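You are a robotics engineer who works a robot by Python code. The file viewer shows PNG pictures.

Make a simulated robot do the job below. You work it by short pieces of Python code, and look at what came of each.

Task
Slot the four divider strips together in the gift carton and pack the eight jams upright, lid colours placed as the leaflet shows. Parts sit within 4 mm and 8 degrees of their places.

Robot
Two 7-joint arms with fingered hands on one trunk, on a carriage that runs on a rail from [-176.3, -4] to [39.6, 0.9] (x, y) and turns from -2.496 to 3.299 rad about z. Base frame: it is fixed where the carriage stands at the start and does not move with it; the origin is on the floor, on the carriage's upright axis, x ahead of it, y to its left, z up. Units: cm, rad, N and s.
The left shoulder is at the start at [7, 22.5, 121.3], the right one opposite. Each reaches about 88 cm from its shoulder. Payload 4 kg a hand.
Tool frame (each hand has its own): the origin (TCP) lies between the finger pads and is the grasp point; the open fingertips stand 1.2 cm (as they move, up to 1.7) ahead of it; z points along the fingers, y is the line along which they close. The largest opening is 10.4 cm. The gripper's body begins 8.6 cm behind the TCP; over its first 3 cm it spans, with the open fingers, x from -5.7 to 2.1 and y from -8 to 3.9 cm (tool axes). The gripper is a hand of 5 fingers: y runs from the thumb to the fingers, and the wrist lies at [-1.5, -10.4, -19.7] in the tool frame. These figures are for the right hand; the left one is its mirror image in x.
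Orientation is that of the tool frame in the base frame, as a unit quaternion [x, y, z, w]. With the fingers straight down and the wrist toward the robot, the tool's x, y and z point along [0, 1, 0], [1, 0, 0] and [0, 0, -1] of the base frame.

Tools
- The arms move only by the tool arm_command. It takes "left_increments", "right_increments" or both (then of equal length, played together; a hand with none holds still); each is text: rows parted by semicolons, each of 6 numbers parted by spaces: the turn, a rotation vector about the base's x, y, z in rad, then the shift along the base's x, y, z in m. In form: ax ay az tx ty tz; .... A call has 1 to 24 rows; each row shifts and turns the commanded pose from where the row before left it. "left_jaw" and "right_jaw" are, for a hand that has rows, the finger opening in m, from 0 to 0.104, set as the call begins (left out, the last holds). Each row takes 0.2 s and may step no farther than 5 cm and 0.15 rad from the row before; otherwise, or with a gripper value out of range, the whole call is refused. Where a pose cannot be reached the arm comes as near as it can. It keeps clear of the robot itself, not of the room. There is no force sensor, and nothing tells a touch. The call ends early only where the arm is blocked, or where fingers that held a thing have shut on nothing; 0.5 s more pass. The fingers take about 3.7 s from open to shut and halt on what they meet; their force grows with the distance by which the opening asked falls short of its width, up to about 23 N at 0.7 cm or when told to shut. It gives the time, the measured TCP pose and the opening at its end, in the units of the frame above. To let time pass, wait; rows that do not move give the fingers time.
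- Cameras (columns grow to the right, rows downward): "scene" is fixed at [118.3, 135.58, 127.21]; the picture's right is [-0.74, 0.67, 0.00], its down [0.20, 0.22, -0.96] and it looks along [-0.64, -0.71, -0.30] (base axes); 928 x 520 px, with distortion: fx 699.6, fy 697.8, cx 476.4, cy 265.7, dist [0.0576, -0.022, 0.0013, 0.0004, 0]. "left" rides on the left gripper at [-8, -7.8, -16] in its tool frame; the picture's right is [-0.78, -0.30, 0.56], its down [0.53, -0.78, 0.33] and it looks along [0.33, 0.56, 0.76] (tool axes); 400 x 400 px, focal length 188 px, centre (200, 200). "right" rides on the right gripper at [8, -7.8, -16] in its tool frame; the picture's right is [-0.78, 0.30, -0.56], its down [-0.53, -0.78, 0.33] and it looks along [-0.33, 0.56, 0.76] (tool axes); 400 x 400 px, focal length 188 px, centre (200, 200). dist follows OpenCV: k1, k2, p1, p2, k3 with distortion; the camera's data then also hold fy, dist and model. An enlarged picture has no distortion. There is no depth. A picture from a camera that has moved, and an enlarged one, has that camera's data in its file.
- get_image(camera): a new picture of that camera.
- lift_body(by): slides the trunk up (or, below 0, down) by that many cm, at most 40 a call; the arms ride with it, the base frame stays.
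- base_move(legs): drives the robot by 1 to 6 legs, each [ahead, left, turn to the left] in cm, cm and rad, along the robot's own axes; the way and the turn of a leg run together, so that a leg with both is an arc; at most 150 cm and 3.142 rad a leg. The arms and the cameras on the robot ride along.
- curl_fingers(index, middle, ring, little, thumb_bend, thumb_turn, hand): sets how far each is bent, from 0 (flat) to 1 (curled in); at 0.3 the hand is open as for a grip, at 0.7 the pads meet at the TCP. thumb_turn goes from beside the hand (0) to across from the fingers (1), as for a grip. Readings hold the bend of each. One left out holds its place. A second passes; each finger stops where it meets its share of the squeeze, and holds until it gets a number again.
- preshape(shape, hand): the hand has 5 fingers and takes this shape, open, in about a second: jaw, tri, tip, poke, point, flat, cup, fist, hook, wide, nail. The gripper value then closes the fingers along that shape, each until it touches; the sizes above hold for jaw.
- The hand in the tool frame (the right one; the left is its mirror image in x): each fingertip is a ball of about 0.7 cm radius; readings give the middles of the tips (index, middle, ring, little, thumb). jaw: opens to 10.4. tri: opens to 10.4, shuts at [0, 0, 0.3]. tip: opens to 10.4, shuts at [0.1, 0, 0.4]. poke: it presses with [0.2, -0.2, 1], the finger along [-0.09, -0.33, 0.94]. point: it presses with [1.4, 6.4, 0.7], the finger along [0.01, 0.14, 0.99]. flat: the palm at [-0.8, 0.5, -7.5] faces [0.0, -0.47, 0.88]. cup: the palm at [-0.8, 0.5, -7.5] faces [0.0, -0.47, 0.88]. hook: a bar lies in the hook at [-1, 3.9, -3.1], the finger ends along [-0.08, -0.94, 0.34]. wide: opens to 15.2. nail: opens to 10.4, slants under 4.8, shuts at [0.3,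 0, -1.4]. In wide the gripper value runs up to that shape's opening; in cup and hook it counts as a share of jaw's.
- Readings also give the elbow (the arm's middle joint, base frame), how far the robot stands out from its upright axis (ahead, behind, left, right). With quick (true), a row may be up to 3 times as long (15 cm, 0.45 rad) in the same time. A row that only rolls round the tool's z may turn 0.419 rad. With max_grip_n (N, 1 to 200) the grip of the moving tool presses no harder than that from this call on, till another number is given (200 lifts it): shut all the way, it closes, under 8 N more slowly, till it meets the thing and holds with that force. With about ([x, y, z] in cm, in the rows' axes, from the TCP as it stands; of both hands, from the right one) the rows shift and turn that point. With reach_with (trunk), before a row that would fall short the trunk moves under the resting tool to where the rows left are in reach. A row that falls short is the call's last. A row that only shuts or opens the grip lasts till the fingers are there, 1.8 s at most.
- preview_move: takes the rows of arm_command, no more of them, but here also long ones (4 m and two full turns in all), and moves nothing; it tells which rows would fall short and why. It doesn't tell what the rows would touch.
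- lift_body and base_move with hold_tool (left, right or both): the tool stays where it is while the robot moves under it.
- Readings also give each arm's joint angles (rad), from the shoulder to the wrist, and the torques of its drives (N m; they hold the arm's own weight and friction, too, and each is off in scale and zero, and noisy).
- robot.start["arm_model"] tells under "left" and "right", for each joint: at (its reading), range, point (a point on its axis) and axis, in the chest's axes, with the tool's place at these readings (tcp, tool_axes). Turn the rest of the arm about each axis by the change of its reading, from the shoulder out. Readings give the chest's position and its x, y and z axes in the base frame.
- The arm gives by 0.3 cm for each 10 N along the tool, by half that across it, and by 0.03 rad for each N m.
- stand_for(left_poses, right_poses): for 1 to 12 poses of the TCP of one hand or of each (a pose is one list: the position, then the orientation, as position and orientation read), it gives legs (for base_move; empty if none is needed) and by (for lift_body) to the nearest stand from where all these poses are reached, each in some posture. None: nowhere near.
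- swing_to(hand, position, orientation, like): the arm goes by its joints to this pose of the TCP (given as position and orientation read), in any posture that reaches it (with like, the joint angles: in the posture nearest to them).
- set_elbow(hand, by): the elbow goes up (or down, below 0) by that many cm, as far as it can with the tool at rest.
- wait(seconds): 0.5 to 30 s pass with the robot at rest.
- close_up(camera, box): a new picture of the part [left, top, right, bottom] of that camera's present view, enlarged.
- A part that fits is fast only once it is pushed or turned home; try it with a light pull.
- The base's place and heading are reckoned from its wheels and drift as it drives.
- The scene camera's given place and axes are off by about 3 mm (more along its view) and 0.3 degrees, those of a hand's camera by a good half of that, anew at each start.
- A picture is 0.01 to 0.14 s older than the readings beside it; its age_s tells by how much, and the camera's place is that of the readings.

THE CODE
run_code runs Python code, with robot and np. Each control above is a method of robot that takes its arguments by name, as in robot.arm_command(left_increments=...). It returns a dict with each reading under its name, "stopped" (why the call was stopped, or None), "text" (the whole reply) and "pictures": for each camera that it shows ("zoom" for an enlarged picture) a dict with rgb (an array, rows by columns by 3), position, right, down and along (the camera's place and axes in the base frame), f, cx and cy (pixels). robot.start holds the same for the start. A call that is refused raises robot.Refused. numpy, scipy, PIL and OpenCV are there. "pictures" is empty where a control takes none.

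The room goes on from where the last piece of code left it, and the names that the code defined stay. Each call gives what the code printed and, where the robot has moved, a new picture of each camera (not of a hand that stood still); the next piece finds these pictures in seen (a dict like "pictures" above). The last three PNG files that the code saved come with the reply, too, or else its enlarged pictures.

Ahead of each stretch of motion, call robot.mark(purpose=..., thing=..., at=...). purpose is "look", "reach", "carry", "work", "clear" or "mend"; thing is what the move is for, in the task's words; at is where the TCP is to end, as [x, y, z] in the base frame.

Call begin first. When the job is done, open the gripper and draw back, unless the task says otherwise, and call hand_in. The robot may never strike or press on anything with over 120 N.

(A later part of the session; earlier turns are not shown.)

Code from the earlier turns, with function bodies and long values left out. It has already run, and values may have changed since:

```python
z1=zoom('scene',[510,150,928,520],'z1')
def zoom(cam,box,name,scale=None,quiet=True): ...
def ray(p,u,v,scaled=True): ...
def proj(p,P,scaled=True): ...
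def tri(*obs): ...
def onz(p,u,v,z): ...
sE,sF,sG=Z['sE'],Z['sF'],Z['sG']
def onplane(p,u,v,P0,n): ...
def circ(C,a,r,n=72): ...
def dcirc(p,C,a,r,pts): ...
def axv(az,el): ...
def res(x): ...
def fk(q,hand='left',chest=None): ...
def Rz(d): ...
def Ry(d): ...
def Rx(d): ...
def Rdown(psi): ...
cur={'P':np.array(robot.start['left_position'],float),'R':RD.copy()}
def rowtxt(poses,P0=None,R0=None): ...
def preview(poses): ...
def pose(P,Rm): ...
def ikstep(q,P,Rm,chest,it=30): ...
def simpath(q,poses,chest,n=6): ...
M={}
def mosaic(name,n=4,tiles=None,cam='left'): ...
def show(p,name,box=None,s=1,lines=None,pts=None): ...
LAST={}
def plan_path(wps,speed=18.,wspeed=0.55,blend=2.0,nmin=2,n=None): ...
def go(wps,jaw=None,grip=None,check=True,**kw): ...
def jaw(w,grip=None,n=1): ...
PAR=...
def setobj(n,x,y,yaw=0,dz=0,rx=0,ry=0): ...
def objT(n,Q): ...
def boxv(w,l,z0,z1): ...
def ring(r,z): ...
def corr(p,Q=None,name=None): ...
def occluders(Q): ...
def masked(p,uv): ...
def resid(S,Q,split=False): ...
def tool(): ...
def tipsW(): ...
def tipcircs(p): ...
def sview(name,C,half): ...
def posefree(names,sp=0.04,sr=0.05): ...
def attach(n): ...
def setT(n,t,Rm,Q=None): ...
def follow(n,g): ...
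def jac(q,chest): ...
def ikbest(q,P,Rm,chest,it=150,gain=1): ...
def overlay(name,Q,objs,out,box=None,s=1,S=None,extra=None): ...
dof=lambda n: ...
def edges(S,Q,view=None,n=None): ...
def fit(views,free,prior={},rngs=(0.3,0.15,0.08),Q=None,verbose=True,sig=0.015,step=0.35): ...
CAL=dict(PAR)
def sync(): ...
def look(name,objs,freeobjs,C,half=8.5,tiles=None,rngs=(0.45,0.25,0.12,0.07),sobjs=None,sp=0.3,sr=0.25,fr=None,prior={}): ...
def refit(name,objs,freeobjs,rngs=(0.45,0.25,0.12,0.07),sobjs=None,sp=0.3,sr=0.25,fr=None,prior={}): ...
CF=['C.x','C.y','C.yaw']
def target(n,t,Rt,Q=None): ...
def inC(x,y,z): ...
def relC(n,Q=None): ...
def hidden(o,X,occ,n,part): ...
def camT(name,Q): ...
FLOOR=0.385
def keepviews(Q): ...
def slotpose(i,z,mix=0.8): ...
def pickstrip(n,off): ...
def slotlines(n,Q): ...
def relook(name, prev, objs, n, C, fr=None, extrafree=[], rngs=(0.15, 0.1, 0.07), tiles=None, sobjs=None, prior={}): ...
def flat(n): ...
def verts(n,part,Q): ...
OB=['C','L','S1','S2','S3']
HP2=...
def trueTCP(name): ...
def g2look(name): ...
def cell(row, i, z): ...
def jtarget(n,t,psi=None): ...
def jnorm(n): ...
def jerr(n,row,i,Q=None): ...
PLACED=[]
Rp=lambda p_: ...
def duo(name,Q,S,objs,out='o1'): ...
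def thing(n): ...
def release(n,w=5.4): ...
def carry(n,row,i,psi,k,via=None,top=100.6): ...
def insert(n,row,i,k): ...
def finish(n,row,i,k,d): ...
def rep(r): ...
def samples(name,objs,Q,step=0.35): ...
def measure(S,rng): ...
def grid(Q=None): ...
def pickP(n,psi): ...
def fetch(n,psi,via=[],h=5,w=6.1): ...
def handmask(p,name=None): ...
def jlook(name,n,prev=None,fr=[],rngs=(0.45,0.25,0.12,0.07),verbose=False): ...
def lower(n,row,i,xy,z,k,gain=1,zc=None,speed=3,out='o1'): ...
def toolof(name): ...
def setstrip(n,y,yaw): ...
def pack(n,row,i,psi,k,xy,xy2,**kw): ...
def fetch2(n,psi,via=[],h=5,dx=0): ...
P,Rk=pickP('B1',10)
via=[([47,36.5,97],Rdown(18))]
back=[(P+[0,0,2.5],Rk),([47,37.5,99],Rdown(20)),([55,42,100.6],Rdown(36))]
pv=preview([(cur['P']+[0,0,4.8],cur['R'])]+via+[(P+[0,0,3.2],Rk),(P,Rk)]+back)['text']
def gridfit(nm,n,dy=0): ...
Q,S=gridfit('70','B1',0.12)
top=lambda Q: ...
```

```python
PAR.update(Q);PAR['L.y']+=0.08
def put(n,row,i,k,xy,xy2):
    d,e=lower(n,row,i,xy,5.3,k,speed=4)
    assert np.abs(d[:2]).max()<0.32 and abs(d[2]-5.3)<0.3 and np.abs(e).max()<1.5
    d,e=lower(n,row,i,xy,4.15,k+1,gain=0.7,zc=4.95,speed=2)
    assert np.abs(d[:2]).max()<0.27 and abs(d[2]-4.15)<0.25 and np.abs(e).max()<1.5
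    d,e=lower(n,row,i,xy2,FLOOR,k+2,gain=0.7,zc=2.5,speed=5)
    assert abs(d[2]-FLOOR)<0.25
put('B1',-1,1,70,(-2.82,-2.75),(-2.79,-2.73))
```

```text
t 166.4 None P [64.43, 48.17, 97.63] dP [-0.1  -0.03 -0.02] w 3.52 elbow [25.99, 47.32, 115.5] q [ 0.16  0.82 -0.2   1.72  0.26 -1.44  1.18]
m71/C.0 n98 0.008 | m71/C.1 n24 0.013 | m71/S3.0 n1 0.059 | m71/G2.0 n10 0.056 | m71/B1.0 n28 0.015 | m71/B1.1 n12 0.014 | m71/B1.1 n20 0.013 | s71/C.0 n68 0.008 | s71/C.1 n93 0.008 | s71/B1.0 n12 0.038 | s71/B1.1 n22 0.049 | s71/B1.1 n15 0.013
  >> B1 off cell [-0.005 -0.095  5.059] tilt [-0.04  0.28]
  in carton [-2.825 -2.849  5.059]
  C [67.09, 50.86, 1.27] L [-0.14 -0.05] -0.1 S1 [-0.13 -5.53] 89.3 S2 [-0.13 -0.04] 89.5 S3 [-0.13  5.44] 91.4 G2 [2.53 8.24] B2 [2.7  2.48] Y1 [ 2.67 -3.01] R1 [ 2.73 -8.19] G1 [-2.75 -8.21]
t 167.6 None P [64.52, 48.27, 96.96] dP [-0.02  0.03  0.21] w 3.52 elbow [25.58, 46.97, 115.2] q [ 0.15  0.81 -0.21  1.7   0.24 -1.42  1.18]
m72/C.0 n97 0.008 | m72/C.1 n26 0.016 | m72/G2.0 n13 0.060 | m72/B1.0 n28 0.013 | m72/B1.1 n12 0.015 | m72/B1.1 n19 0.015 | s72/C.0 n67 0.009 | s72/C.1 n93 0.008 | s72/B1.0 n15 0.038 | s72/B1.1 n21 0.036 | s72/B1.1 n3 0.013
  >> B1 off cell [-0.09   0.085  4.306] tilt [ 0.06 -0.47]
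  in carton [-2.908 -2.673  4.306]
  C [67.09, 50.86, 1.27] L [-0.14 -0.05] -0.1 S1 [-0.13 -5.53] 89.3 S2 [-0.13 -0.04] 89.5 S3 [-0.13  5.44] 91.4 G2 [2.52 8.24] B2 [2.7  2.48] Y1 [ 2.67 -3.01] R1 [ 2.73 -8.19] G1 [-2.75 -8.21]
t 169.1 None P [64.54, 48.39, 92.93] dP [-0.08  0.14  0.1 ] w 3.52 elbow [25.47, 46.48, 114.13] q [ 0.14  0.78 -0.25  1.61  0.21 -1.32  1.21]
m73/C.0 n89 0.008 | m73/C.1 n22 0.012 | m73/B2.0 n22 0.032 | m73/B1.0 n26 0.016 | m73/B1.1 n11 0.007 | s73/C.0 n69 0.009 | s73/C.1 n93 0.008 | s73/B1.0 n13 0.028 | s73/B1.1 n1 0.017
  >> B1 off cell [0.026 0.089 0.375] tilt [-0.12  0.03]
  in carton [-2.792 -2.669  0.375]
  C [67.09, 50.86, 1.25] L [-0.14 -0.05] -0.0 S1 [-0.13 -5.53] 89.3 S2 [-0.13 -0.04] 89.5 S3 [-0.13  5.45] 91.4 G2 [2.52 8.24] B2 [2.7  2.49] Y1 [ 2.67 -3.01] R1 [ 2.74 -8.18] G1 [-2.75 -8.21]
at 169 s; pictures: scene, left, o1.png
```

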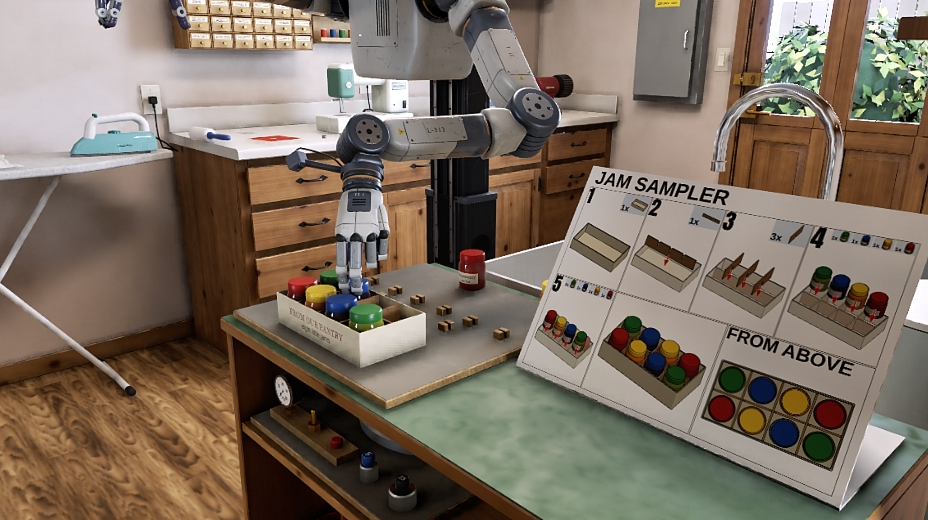

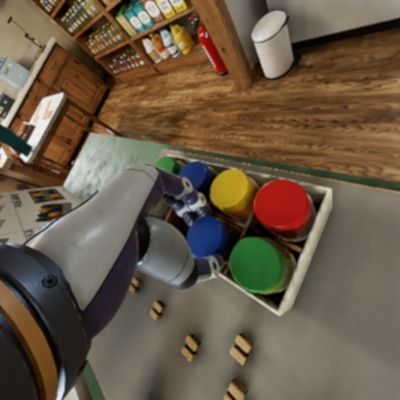

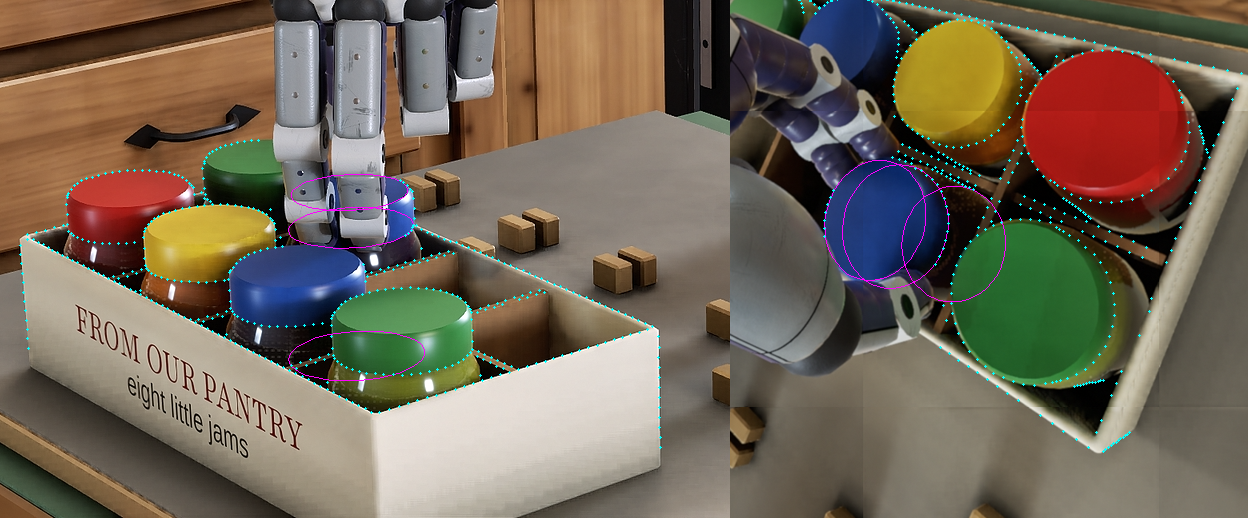

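```python
LT=tri((corr(M['m22'],PAR,'m22'),909/0.7,170/0.7),(corr(sG),103,15));print(LT)
LB=onz(corr(z1),317,302,85.1);print(LB)
LT=LT[0]
board=np.array([LB+(LT-LB)*a+[0,b,0] for a in np.linspace(0,1,60) for b in np.arange(0,10,0.5)])
SPH=np.array([[1,3.9,0.4,0.9],[-1,3.9,0.4,0.9],[1,5.2,-0.8,1.1],[1,5.8,-3.4,1.2],[-1,4.8,-3.4,1.2],[-1.5,3,-8,1.3],[1,3.7,-8,1.3],[3,2.8,-8.3,1.3],[4.8,2,-8.7,1.3],[3,2,-3.2,1.2],[4.7,1,-4.3,1.2],[-1,-1.5,-11,2],[4.3,-1.5,-11,2],[1.5,-5.5,-13.5,4.7],[1.5,-10.4,-19.7,7]])
def clear(poses): return min((np.linalg.norm((SPH[:,:3]@Rm.T+P)[:,None]-board[None],axis=2).min(1)-SPH[:,3]).min() for P,Rm in poses)
for psi in(53,65,80):
    P,Rk=pickP('Y2',psi); via=[([41.5,62,97],Rk)]
    w=[(cur['P']+[0,0,4.8],cur['R'])]+via+[(P+[0,0,3.2],Rk),(P,Rk),(P+[0,0,2.2],Rk),([42,62,97],Rk),([54,57,100.6],Rdown(56))]
    print(psi,clear([(P,Rk)]),clear(plan_path(w,n=60,blend=1.5)),preview(w)['text'].split('\n')[0])
```

```text
(array([ 38.446,  72.152, 111.112]), [0.01, 0.01])
[54.312 73.281 85.1  ]
53 1.2776737579358615 0.12077758605853561 every row is in reach
65 1.4431407715458369 0.5440708082878629 every row is in reach
80 1.3232833654896965 0.6144749135073035 every row is in reach
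at 169 s; pictures: scene
```

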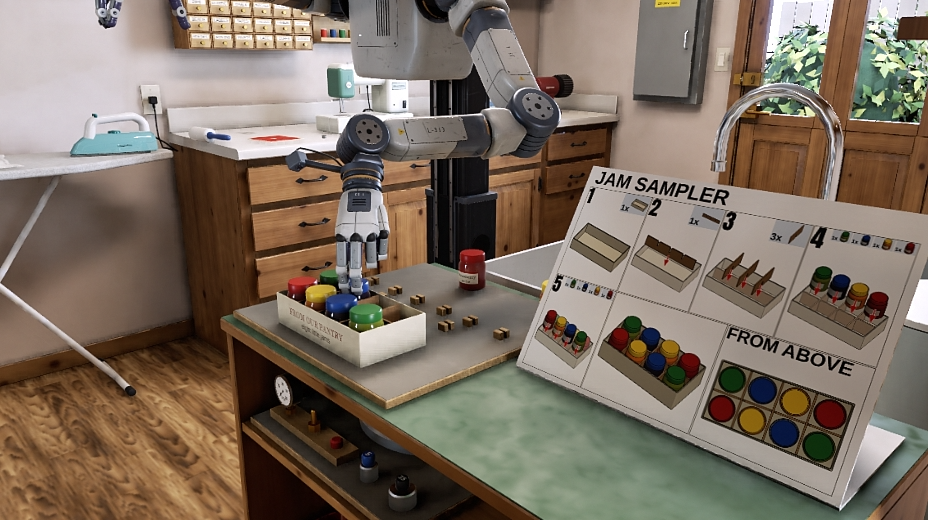

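```python
for psi in(65,75,85):
    P,Rk=pickP('Y2',psi); side=Rk[:,0]
    w=[(cur['P']+[0,0,4.8],cur['R']),([39,60.5,96.3],Rk),(P+side*2.2+[0,-0.2,2.3],Rk),(P,Rk),(P+[0,-0.4,1.2],Rk),([41,62,95.5],Rk),([53,57,100.6],Rdown(56))]
    print(psi,clear([(P,Rk)]),clear(plan_path(w,n=80,blend=0.5)),preview(w)['text'].split('\n')[0])
ex=[np.array([LB,LT]),np.array([LB,[39.535,73.1,111.309]])]
overlay('m10',PAR,[],'o1',[0,380,750,800],1.4,extra=ex)
```

```text
65 1.4431407715458369 1.1789818982963982 every row is in reach
75 1.3054984016979276 1.268560842470295 every row is in reach
85 1.3901243560240746 1.24480948479998 every row is in reach
at 169 s; pictures: scene, o1.png
```

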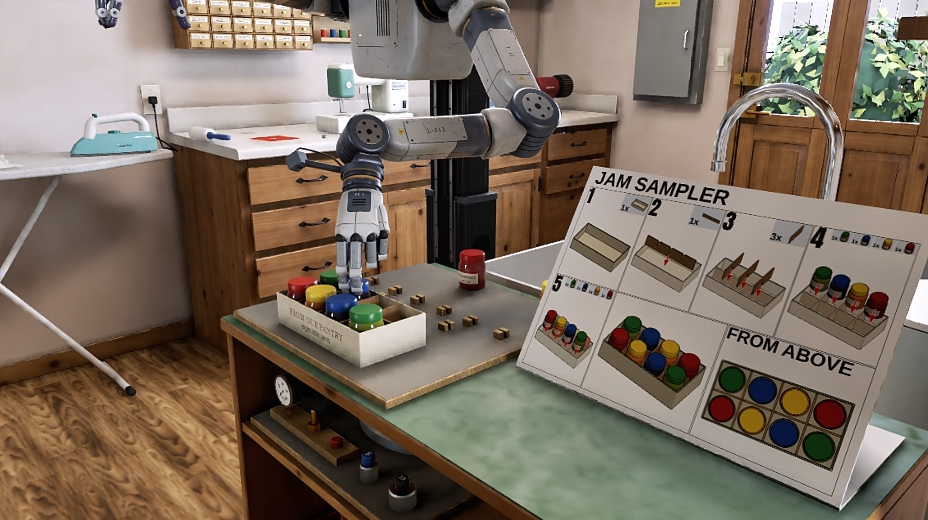

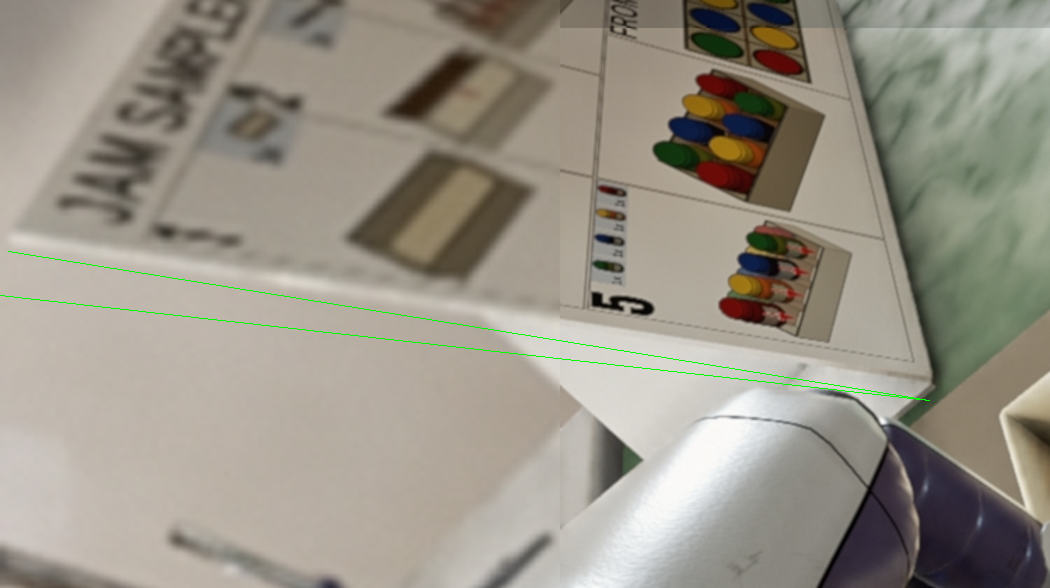

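```python
release('B1',5.2)
P,Rk=pickP('Y2',70)
robot.mark(purpose='reach',thing=thing('Y2'),at=[float(v) for v in P])
go([(cur['P']+[0,0,4.8],cur['R']),([40,60.5,96.3],Rk),(P+Rk[:,0]*1.6+[0,-0.2,2.3],Rk)],speed=13,blend=2)
assert np.abs(np.array(LAST['left_position'])-cur['P']).max()<0.4
m=mosaic('m79'); m['handpoly']=HP2
pf,pp=posefree(['m79'],0.15,0.1)
Q,S=fit({'m79':['Y2','R2']},pf,pp,verbose=False);keepviews(Q)
print('true-cmd',trueTCP('m79')[0]-cur['P'])
overlay('m79',PAR,['Y2'],'o1',[200,200,1400,1400],0.6,S)
zoom('scene',[470,150,640,320],'o2')
```

```text
t 170.5 None P [64.56, 48.38, 92.92] dP [-0.06  0.13  0.09] w 5.23 elbow [25.47, 46.48, 114.13] q [ 0.14  0.78 -0.25  1.61  0.21 -1.32  1.21]
t 174.5 None P [39.02, 68.47, 94.83] dP [-0.11 -0.03  0.05] w 5.23 elbow [4.96, 48.95, 123.31] q [-0.86  0.84  0.65  1.74  0.45 -1.01  1.18]
true-cmd [-0.064 -0.021  0.087]
at 175 s; pictures: scene, left, o1.png, o2.png
```

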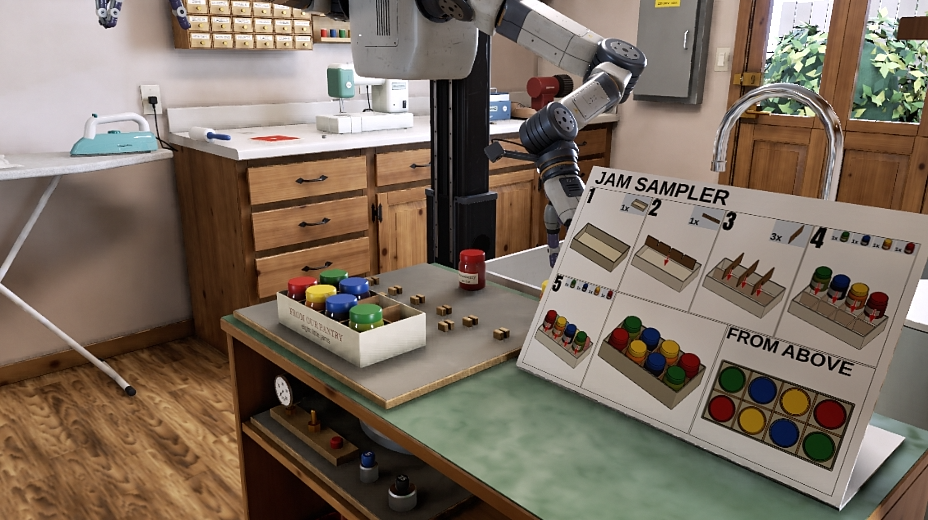

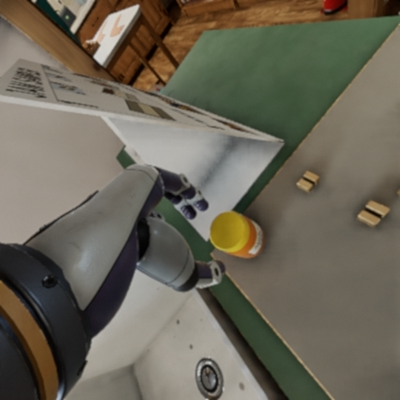

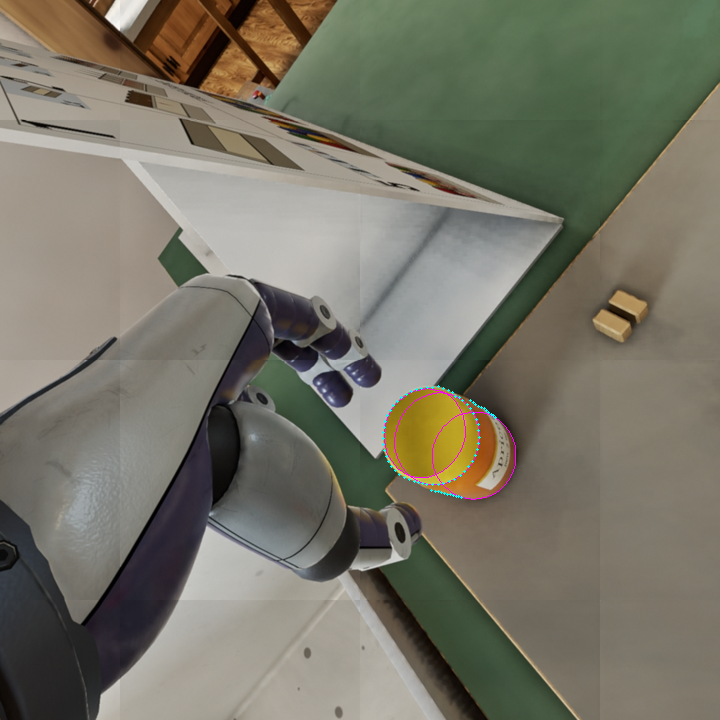

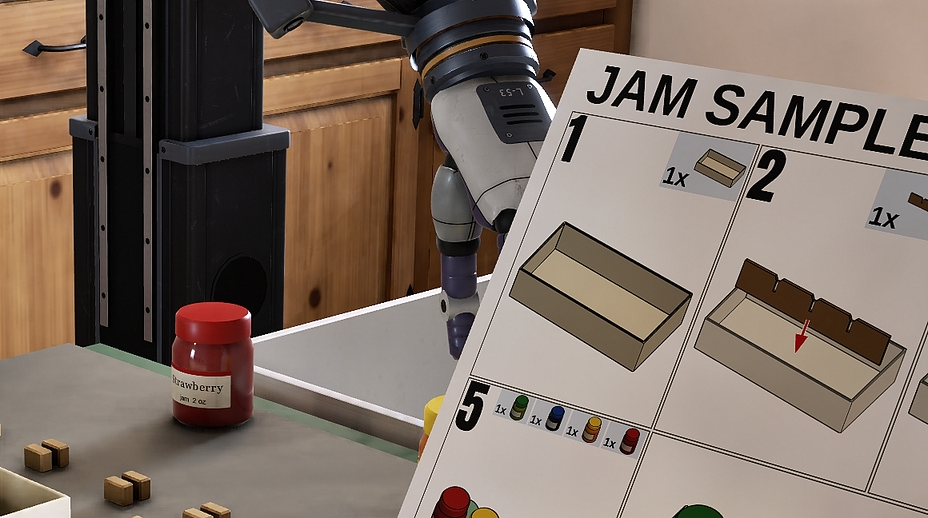

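```python
P=P+[0.05,0,0]
go([(P,Rk)],jaw=6.0,speed=4)
assert np.abs(np.array(LAST['left_position'])-cur['P']).max()<0.35
jaw(0,grip=15)
assert 3.0<LAST['left_gripper_width']<4.4
pack('Y2',-1,2,53,80,(-2.82,2.69),(-2.79,2.72),via=[(P+[0,-0.1,1.6],Rk),([41,62,95.8],Rk),([53,57,100.6],Rdown(58))])
```

```text
t 176.1 None P [40.6, 68.09, 92.56] dP [-0.08 -0.06  0.08] w 5.99 elbow [6.47, 49.13, 121.66] q [-0.77  0.85  0.55  1.68  0.4  -1.    1.22]
t 177.9 None P [40.62, 68.13, 92.55] dP [-0.06 -0.02  0.07] w 3.6 elbow [6.47, 49.13, 121.66] q [-0.77  0.85  0.55  1.68  0.4  -1.    1.22]
t 181.6 None P [64.36, 53.7, 100.09] dP [0.12 0.13 0.31] w 3.49 elbow [25.06, 50.62, 119.44] q [ 0.15  0.98 -0.19  1.67  0.4  -1.34  1.18]
m80/C.0 n123 0.008 | m80/S3.0 n13 0.062 | m80/G2.0 n41 0.046 | m80/Y2.0 n30 0.012 | m80/Y2.1 n12 0.022 | m80/Y2.1 n21 0.015 | s80/C.0 n63 0.003 | s80/C.1 n93 0.008 | s80/Y2.0 n13 0.020 | s80/Y2.1 n22 0.022 | s80/Y2.1 n25 0.020
  >> Y2 off cell [ 0.097 -0.016  7.363] tilt [-0.9   0.17]
  C [67.09, 50.85, 1.28] L [-0.14 -0.04] -0.1 S1 [-0.13 -5.52] 89.5 S2 [-0.13 -0.03] 89.8 S3 [-0.13  5.46] 91.0 G2 [2.53 8.25] B2 [2.71 2.52] Y1 [ 2.67 -2.98] R1 [ 2.74 -8.15] G1 [-2.76 -8.2 ] B1 [-2.82 -2.7 ]
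  in carton [-2.718  2.678  7.363]
  >> Y2 off cell [ 0.097 -0.016  7.363] tilt [-0.9   0.17]
t 183.0 None P [64.12, 53.68, 97.72] dP [-0.12  0.12  0.  ] w 3.49 elbow [25.07, 50.16, 118.84] q [ 0.15  0.95 -0.22  1.63  0.37 -1.31  1.18]
m81/C.0 n117 0.009 | m81/S3.0 n11 0.049 | m81/Y2.0 n30 0.010 | m81/Y2.1 n13 0.007 | m81/Y2.1 n21 0.009 | s81/C.0 n52 0.007 | s81/C.1 n93 0.008 | s81/Y2.0 n14 0.030 | s81/Y2.1 n22 0.021 | s81/Y2.1 n15 0.006
  >> Y2 off cell [-0.098  0.002  5.219] tilt [-0.65 -0.07]
  in carton [-2.913  2.702  5.219]
  C [67.08, 50.85, 1.27] L [-0.14 -0.04] -0.1 S1 [-0.13 -5.52] 89.5 S2 [-0.13 -0.03] 89.8 S3 [-0.13  5.46] 91.2 G2 [2.53 8.25] B2 [2.71 2.52] Y1 [ 2.67 -2.98] R1 [ 2.74 -8.15] G1 [-2.76 -8.2 ] B1 [-2.82 -2.7 ]
t 184.5 None P [64.26, 53.63, 96.72] dP [-0.11  0.07  0.07] w 3.49 elbow [25.44, 49.94, 118.37] q [ 0.16  0.93 -0.24  1.6   0.36 -1.31  1.17]
m82/C.0 n111 0.010 | m82/S3.0 n11 0.059 | m82/G2.0 n27 0.034 | m82/Y2.0 n30 0.012 | m82/Y2.1 n12 0.023 | m82/Y2.1 n17 0.007 | s82/C.0 n52 0.008 | s82/C.1 n93 0.008 | s82/Y2.0 n14 0.025 | s82/Y2.1 n21 0.017 | s82/Y2.1 n1 0.007
  >> Y2 off cell [-0.06   0.002  4.144] tilt [ 0.63 -0.57]
  in carton [-2.875  2.695  4.144]
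  C [67.08, 50.85, 1.26] L [-0.14 -0.04] -0.1 S1 [-0.13 -5.52] 89.4 S2 [-0.12 -0.03] 89.8 S3 [-0.13  5.46] 91.2 G2 [2.53 8.25] B2 [2.71 2.52] Y1 [ 2.67 -2.98] R1 [ 2.74 -8.15] G1 [-2.76 -8.2 ] B1 [-2.82 -2.7 ]
t 186.1 None P [64.46, 53.59, 93.05] dP [ 0.09 -0.05  0.16] w 3.49 elbow [25.5, 48.63, 116.58] q [ 0.16  0.88 -0.26  1.52  0.31 -1.22  1.18]
m83/C.0 n93 0.008 | m83/G2.0 n20 0.034 | m83/Y2.0 n30 0.010 | s83/C.0 n54 0.006 | s83/C.1 n93 0.008 | s83/Y2.0 n11 0.023 | s83/Y2.1 n1 0.004
  >> Y2 off cell [ 0.106 -0.013  0.428] tilt [ 0.46 -0.21]
  in carton [-2.709  2.683  0.428]
  C [67.08, 50.85, 1.26] L [-0.1  -0.03] -0.2 S1 [-0.13 -5.52] 89.2 S2 [-0.13 -0.02] 89.8 S3 [-0.13  5.46] 91.5 G2 [2.53 8.25] B2 [2.71 2.52] Y1 [ 2.67 -2.98] R1 [ 2.74 -8.15] G1 [-2.76 -8.19] B1 [-2.82 -2.69]
at 186 s; pictures: scene, left, o1.png
```

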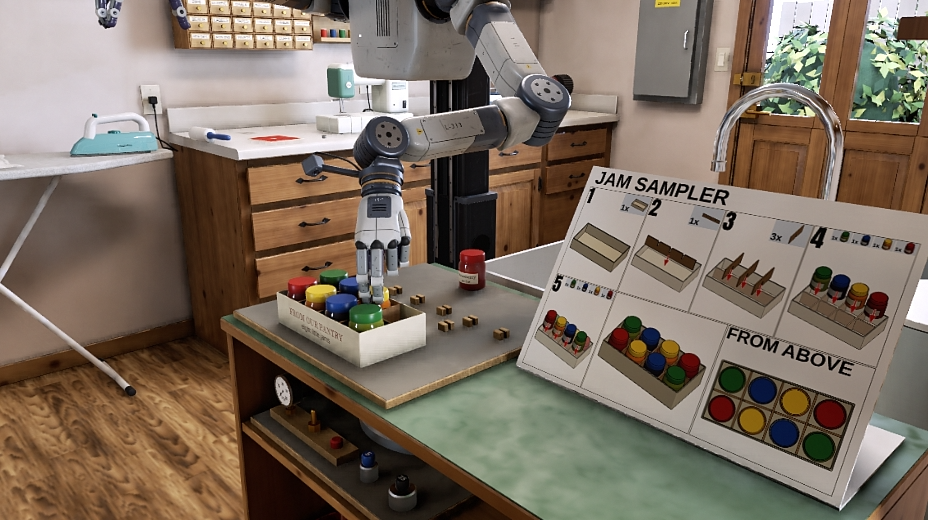

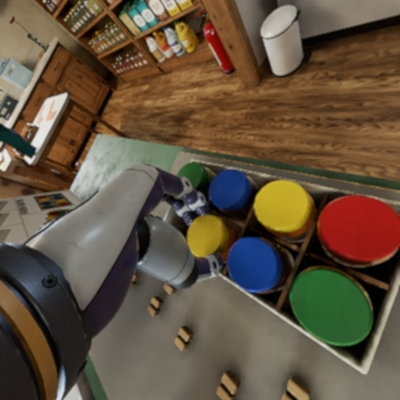

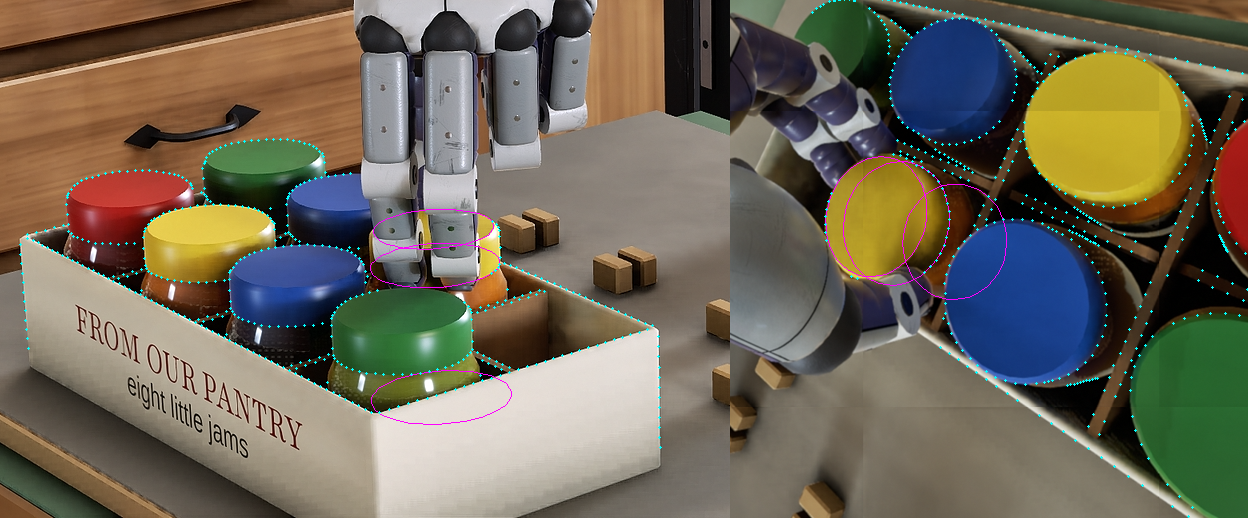

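```python
release('Y2',5.2)
fetch2('R2',45,h=4.2)
P,Rk=cur['P'],cur['R']
pack('R2',-1,3,53,90,(-2.8,8.2),(-2.78,8.24),via=[(P+[0,0,3],Rk),([50,52,100.6],Rdown(49))])
```

```text
t 187.4 None P [64.53, 53.61, 93.07] dP [ 0.16 -0.03  0.18] w 5.25 elbow [25.58, 48.51, 116.57] q [ 0.16  0.88 -0.26  1.52  0.31 -1.22  1.18]
t 190.8 None P [39.21, 47.03, 94.99] dP [0.08 0.01 0.21] w 5.25 elbow [-0.7, 43.08, 120.54] q [-0.94  0.61  0.43  2.27  0.15 -1.07  1.08]
t 192.3 None P [39.21, 47.07, 92.7] dP [0.08 0.05 0.22] w 6.1 elbow [-0.59, 42.39, 119.59] q [-0.9   0.59  0.38  2.21  0.1  -1.02  1.08]
t 194.1 None P [39.18, 47.07, 92.67] dP [0.05 0.05 0.19] w 3.63 elbow [-0.59, 42.39, 119.59] q [-0.9   0.59  0.38  2.21  0.1  -1.02  1.08]
t 197.6 None P [64.09, 59.15, 99.9] dP [-0.01  0.1   0.12] w 3.53 elbow [24.46, 50.27, 118.63] q [ 0.11  0.94 -0.04  1.55  0.41 -1.26  1.  ]
m90/C.0 n93 0.020 | m90/S3.0 n42 0.065 | m90/G2.0 n49 0.056 | m90/G1.0 n19 0.032 | m90/R2.0 n32 0.019 | m90/R2.1 n13 0.034 | m90/R2.1 n21 0.013 | s90/C.0 n46 0.002 | s90/C.1 n93 0.009 | s90/R2.0 n11 0.014 | s90/R2.1 n22 0.052 | s90/R2.1 n26 0.022
  >> R2 off cell [ 0.002 -0.152  7.273] tilt [-0.43  0.03]
  C [67.08, 50.85, 1.27] L [-0.1  -0.04] -0.2 S1 [-0.13 -5.52] 89.3 S2 [-0.13 -0.02] 89.8 S3 [-0.13  5.46] 91.3 G2 [2.53 8.25] B2 [2.71 2.53] Y1 [ 2.68 -2.98] R1 [ 2.74 -8.16] G1 [-2.76 -8.22] B1 [-2.83 -2.7 ] Y2 [-2.68  2.65]
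  in carton [-2.785  8.047  7.273]
  >> R2 off cell [ 0.002 -0.152  7.273] tilt [-0.43  0.03]
t 199.0 None P [64.13, 59.11, 97.9] dP [ 0.   -0.09  0.09] w 3.39 elbow [24.4, 49.48, 117.93] q [ 0.12  0.92 -0.06  1.5   0.39 -1.22  1.  ]
m91/C.0 n90 0.022 | m91/S3.0 n38 0.063 | m91/G2.0 n51 0.053 | m91/R2.0 n34 0.017 | m91/R2.1 n12 0.041 | m91/R2.1 n20 0.019 | s91/C.0 n36 0.007 | s91/C.1 n93 0.008 | s91/R2.0 n16 0.022 | s91/R2.1 n20 0.034 | s91/R2.1 n22 0.009
  >> R2 off cell [-0.162 -0.047  5.121] tilt [ 1.03 -0.25]
  in carton [-2.949  8.157  5.121]
  C [67.08, 50.85, 1.26] L [-0.1  -0.04] -0.2 S1 [-0.13 -5.52] 89.1 S2 [-0.13 -0.03] 89.8 S3 [-0.13  5.46] 91.4 G2 [2.53 8.24] B2 [2.71 2.53] Y1 [ 2.68 -2.99] R1 [ 2.75 -8.16] G1 [-2.76 -8.22] B1 [-2.83 -2.7 ] Y2 [-2.68  2.64]
t 200.2 None P [64.17, 59.24, 96.93] dP [ 0.05 -0.02  0.09] w 3.39 elbow [24.27, 49.3, 117.69] q [ 0.11  0.9  -0.06  1.48  0.38 -1.19  1.  ]
m92/C.0 n85 0.024 | m92/S3.0 n37 0.069 | m92/G2.0 n51 0.042 | m92/R2.0 n32 0.018 | m92/R2.1 n12 0.033 | m92/R2.1 n20 0.013 | s92/C.0 n36 0.008 | s92/C.1 n93 0.008 | s92/R2.0 n15 0.015 | s92/R2.1 n18 0.024 | s92/R2.1 n1 0.047
  >> R2 off cell [0.015 0.11  4.185] tilt [ 0.32 -0.14]
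  in carton [-2.771  8.306  4.185]
  C [67.09, 50.85, 1.26] L [-0.1  -0.04] -0.2 S1 [-0.13 -5.52] 89.1 S2 [-0.13 -0.03] 89.8 S3 [-0.13  5.45] 91.8 G2 [2.53 8.24] B2 [2.71 2.52] Y1 [ 2.68 -2.99] R1 [ 2.75 -8.16] G1 [-2.76 -8.22] B1 [-2.83 -2.7 ] Y2 [-2.68  2.64]
t 201.9 None P [63.99, 59.28, 93.12] dP [-0.09  0.05  0.08] w 3.39 elbow [24.51, 48.49, 116.27] q [ 0.1   0.85 -0.08  1.41  0.34 -1.1   1.  ]
m93/C.0 n71 0.025 | m93/S3.0 n30 0.056 | m93/R2.0 n25 0.023 | m93/R2.1 n13 0.011 | s93/C.0 n37 0.010 | s93/C.1 n93 0.008 | s93/R2.0 n10 0.020 | s93/R2.1 n1 0.015
  >> R2 off cell [-0.081  0.025  0.479] tilt [-0.1   0.49]
  in carton [-2.868  8.212  0.479]
  C [67.09, 50.86, 1.26] L [-0.1  -0.05] -0.1 S1 [-0.13 -5.53] 89.2 S2 [-0.13 -0.04] 89.9 S3 [-0.13  5.45] 90.8 G2 [2.53 8.24] B2 [2.71 2.52] Y1 [ 2.68 -2.99] R1 [ 2.74 -8.17] G1 [-2.76 -8.23] B1 [-2.84 -2.71] Y2 [-2.68  2.64]
at 202 s; pictures: scene, left, o1.png
```

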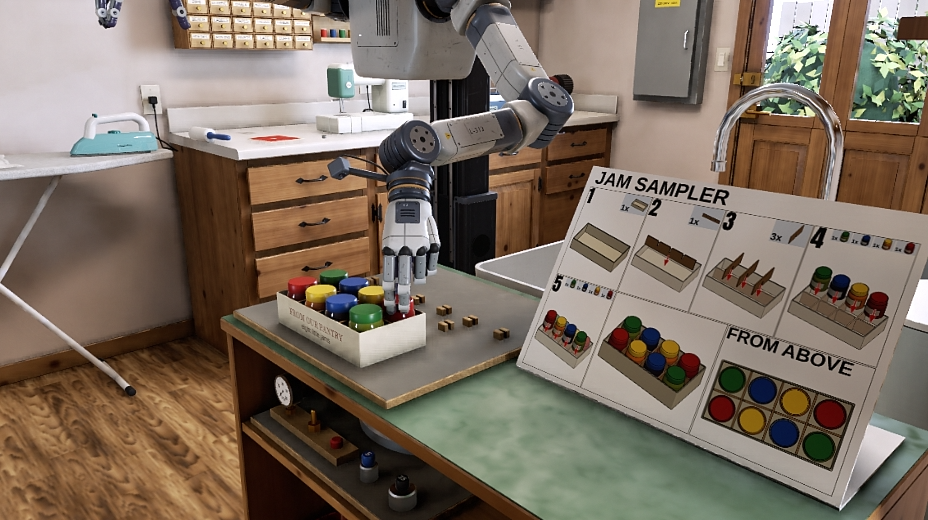

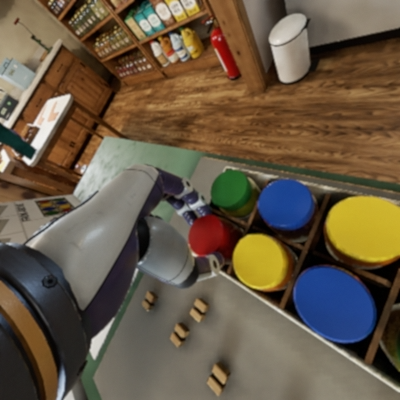

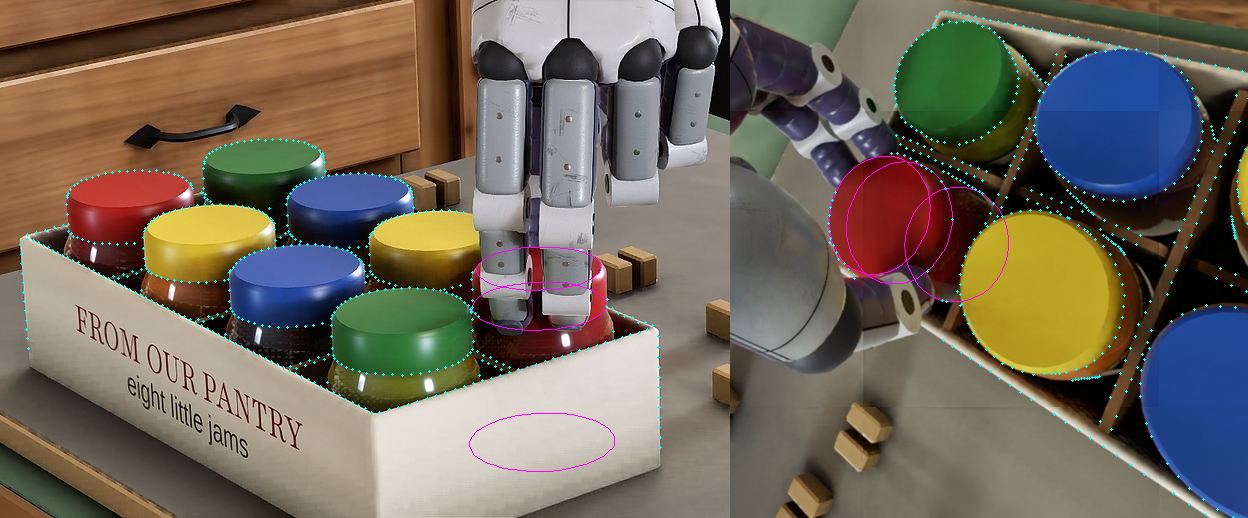

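```python
release('R2',5.2)
robot.mark(purpose='clear',thing='gift carton',at=[59,57.5,109])
go([(cur['P']+[0,0,6],cur['R']),([59,57.5,109],cur['R'])],speed=12)
m=mosaic('m99'); m['handpoly']=HP2
p=sview('s99',[67,51,90],7)
pf,pp=posefree(['m99'],0.2,0.2)
keepviews(fit({'m99':['C']+PLACED},pf,pp,rngs=(0.4,0.2,0.1),verbose=False)[0])
f=CF+['L.x','L.yaw','L.dz']+[s+k for s in('S1','S2','S3') for k in('.y','.yaw','.dz')]+[a+b for a in PLACED for b in('.x','.y','.dz')]
Q,S=fit({'m99':OB+PLACED,'s99':OB+PLACED},f+pf,{**pp,**{k:(PAR[k],2 if 'yaw' in k else 0.2) for k in f}},rngs=(0.25,0.15,0.1,0.07),step=0.2,verbose=False)
PAR.update(Q)
nom={'G2':(1,3),'B2':(1,2),'Y1':(1,1),'R1':(1,0),'G1':(-1,0),'B1':(-1,1),'Y2':(-1,2),'R2':(-1,3)}
for n,(r_,i) in nom.items():
    d=relC(n)[0]-[r_*2.75,(i-1.5)*5.5,FLOOR]; print(n,np.round(d*10,1),'mm, total %.1f'%(10*np.linalg.norm(d)))
for n in OB[1:]: print(n,relC(n))
print('carton moved',[round(PAR[k]-CAL[k],2) for k in CF])
overlay('m99',PAR,[],'o1',[750,650,1400,1250],1.5,extra=top(PAR));show(p,'o2',s=1.1)
```

```text
t 203.3 None P [64.04, 59.26, 93.24] dP [-0.04  0.03  0.2 ] w 5.23 elbow [24.51, 48.49, 116.27] q [ 0.1   0.85 -0.08  1.41  0.34 -1.1   1.  ]
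t 205.8 None P [58.93, 57.52, 109.08] dP [-0.07  0.02  0.08] w 5.25 elbow [19.7, 52.65, 122.56] q [-0.15  1.07  0.27  1.87  0.57 -1.46  1.04]
G2 [-2.2  0.1 -0.1] mm, total 2.2
B2 [-0.5 -2.  -0.1] mm, total 2.0
Y1 [-0.8 -2.   0. ] mm, total 2.1
R1 [-0.1  1.3  0. ] mm, total 1.3
G1 [-0.   1.   0.1] mm, total 1.0
B1 [-0.8  0.9  0. ] mm, total 1.2
Y2 [ 0.9 -0.7  0. ] mm, total 1.1
R2 [-1.1 -0.4 -0.1] mm, total 1.2
L (array([-0.107, -0.052,  0.377]), array([ 0.  ,  0.  , -0.26]))
S1 (array([-0.145, -5.462,  0.386]), array([ 0.  ,  0.  , 89.22]))
S2 (array([-0.142,  0.005,  0.379]), array([ 0.  ,  0.  , 89.73]))
S3 (array([-0.144,  5.423,  0.372]), array([ 0.  ,  0.  , 91.29]))
carton moved [np.float64(-0.02), np.float64(-0.0), np.float64(-0.0)]
at 206 s; pictures: scene, left, o1.png, o2.png
```

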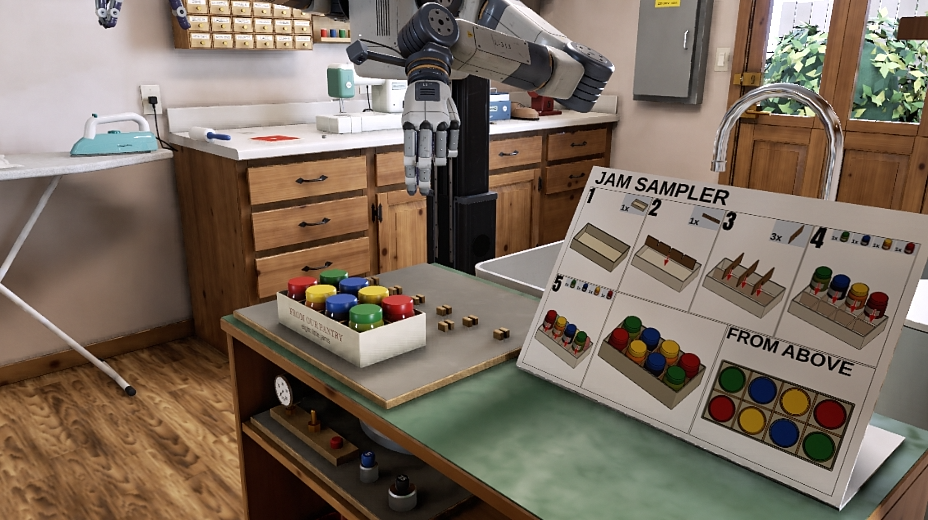

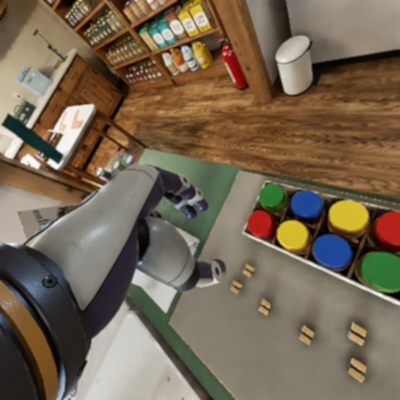

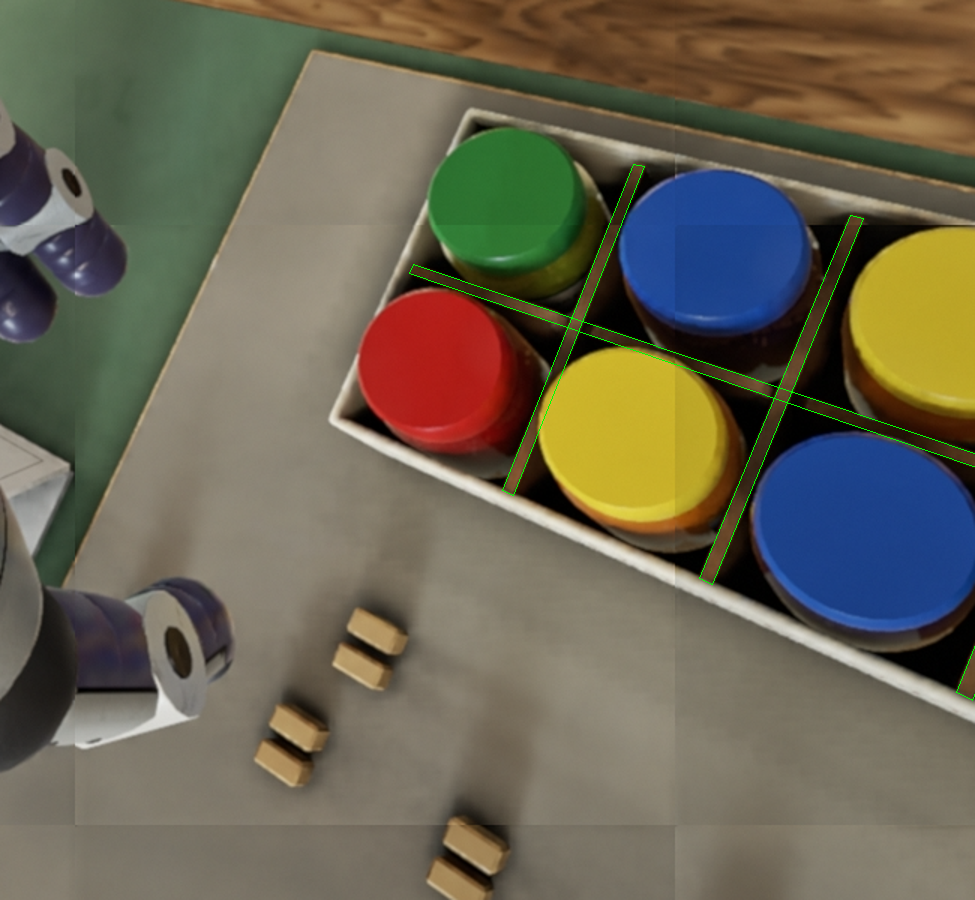

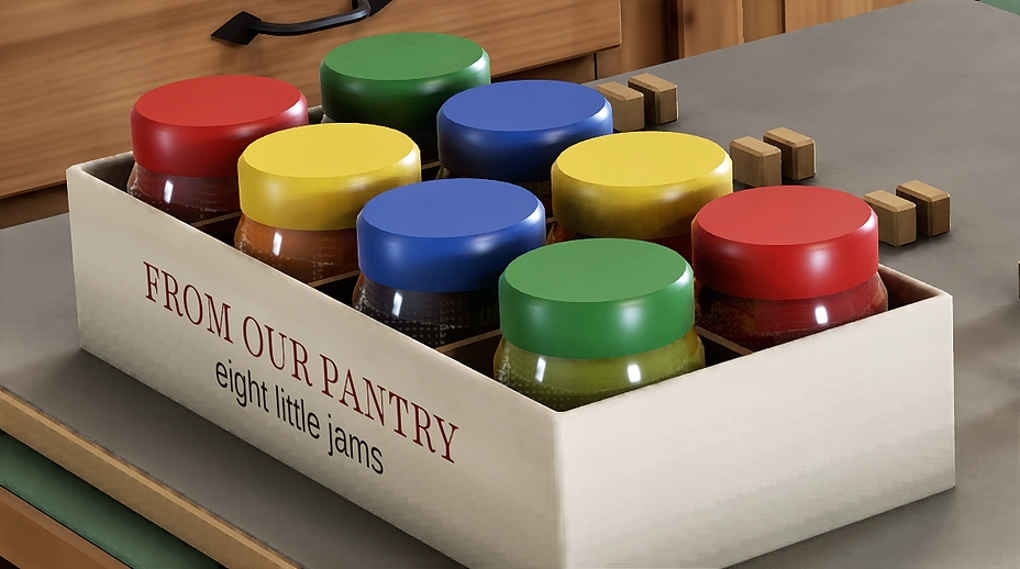

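Request:
hand_in()

```text
Handed in.
```

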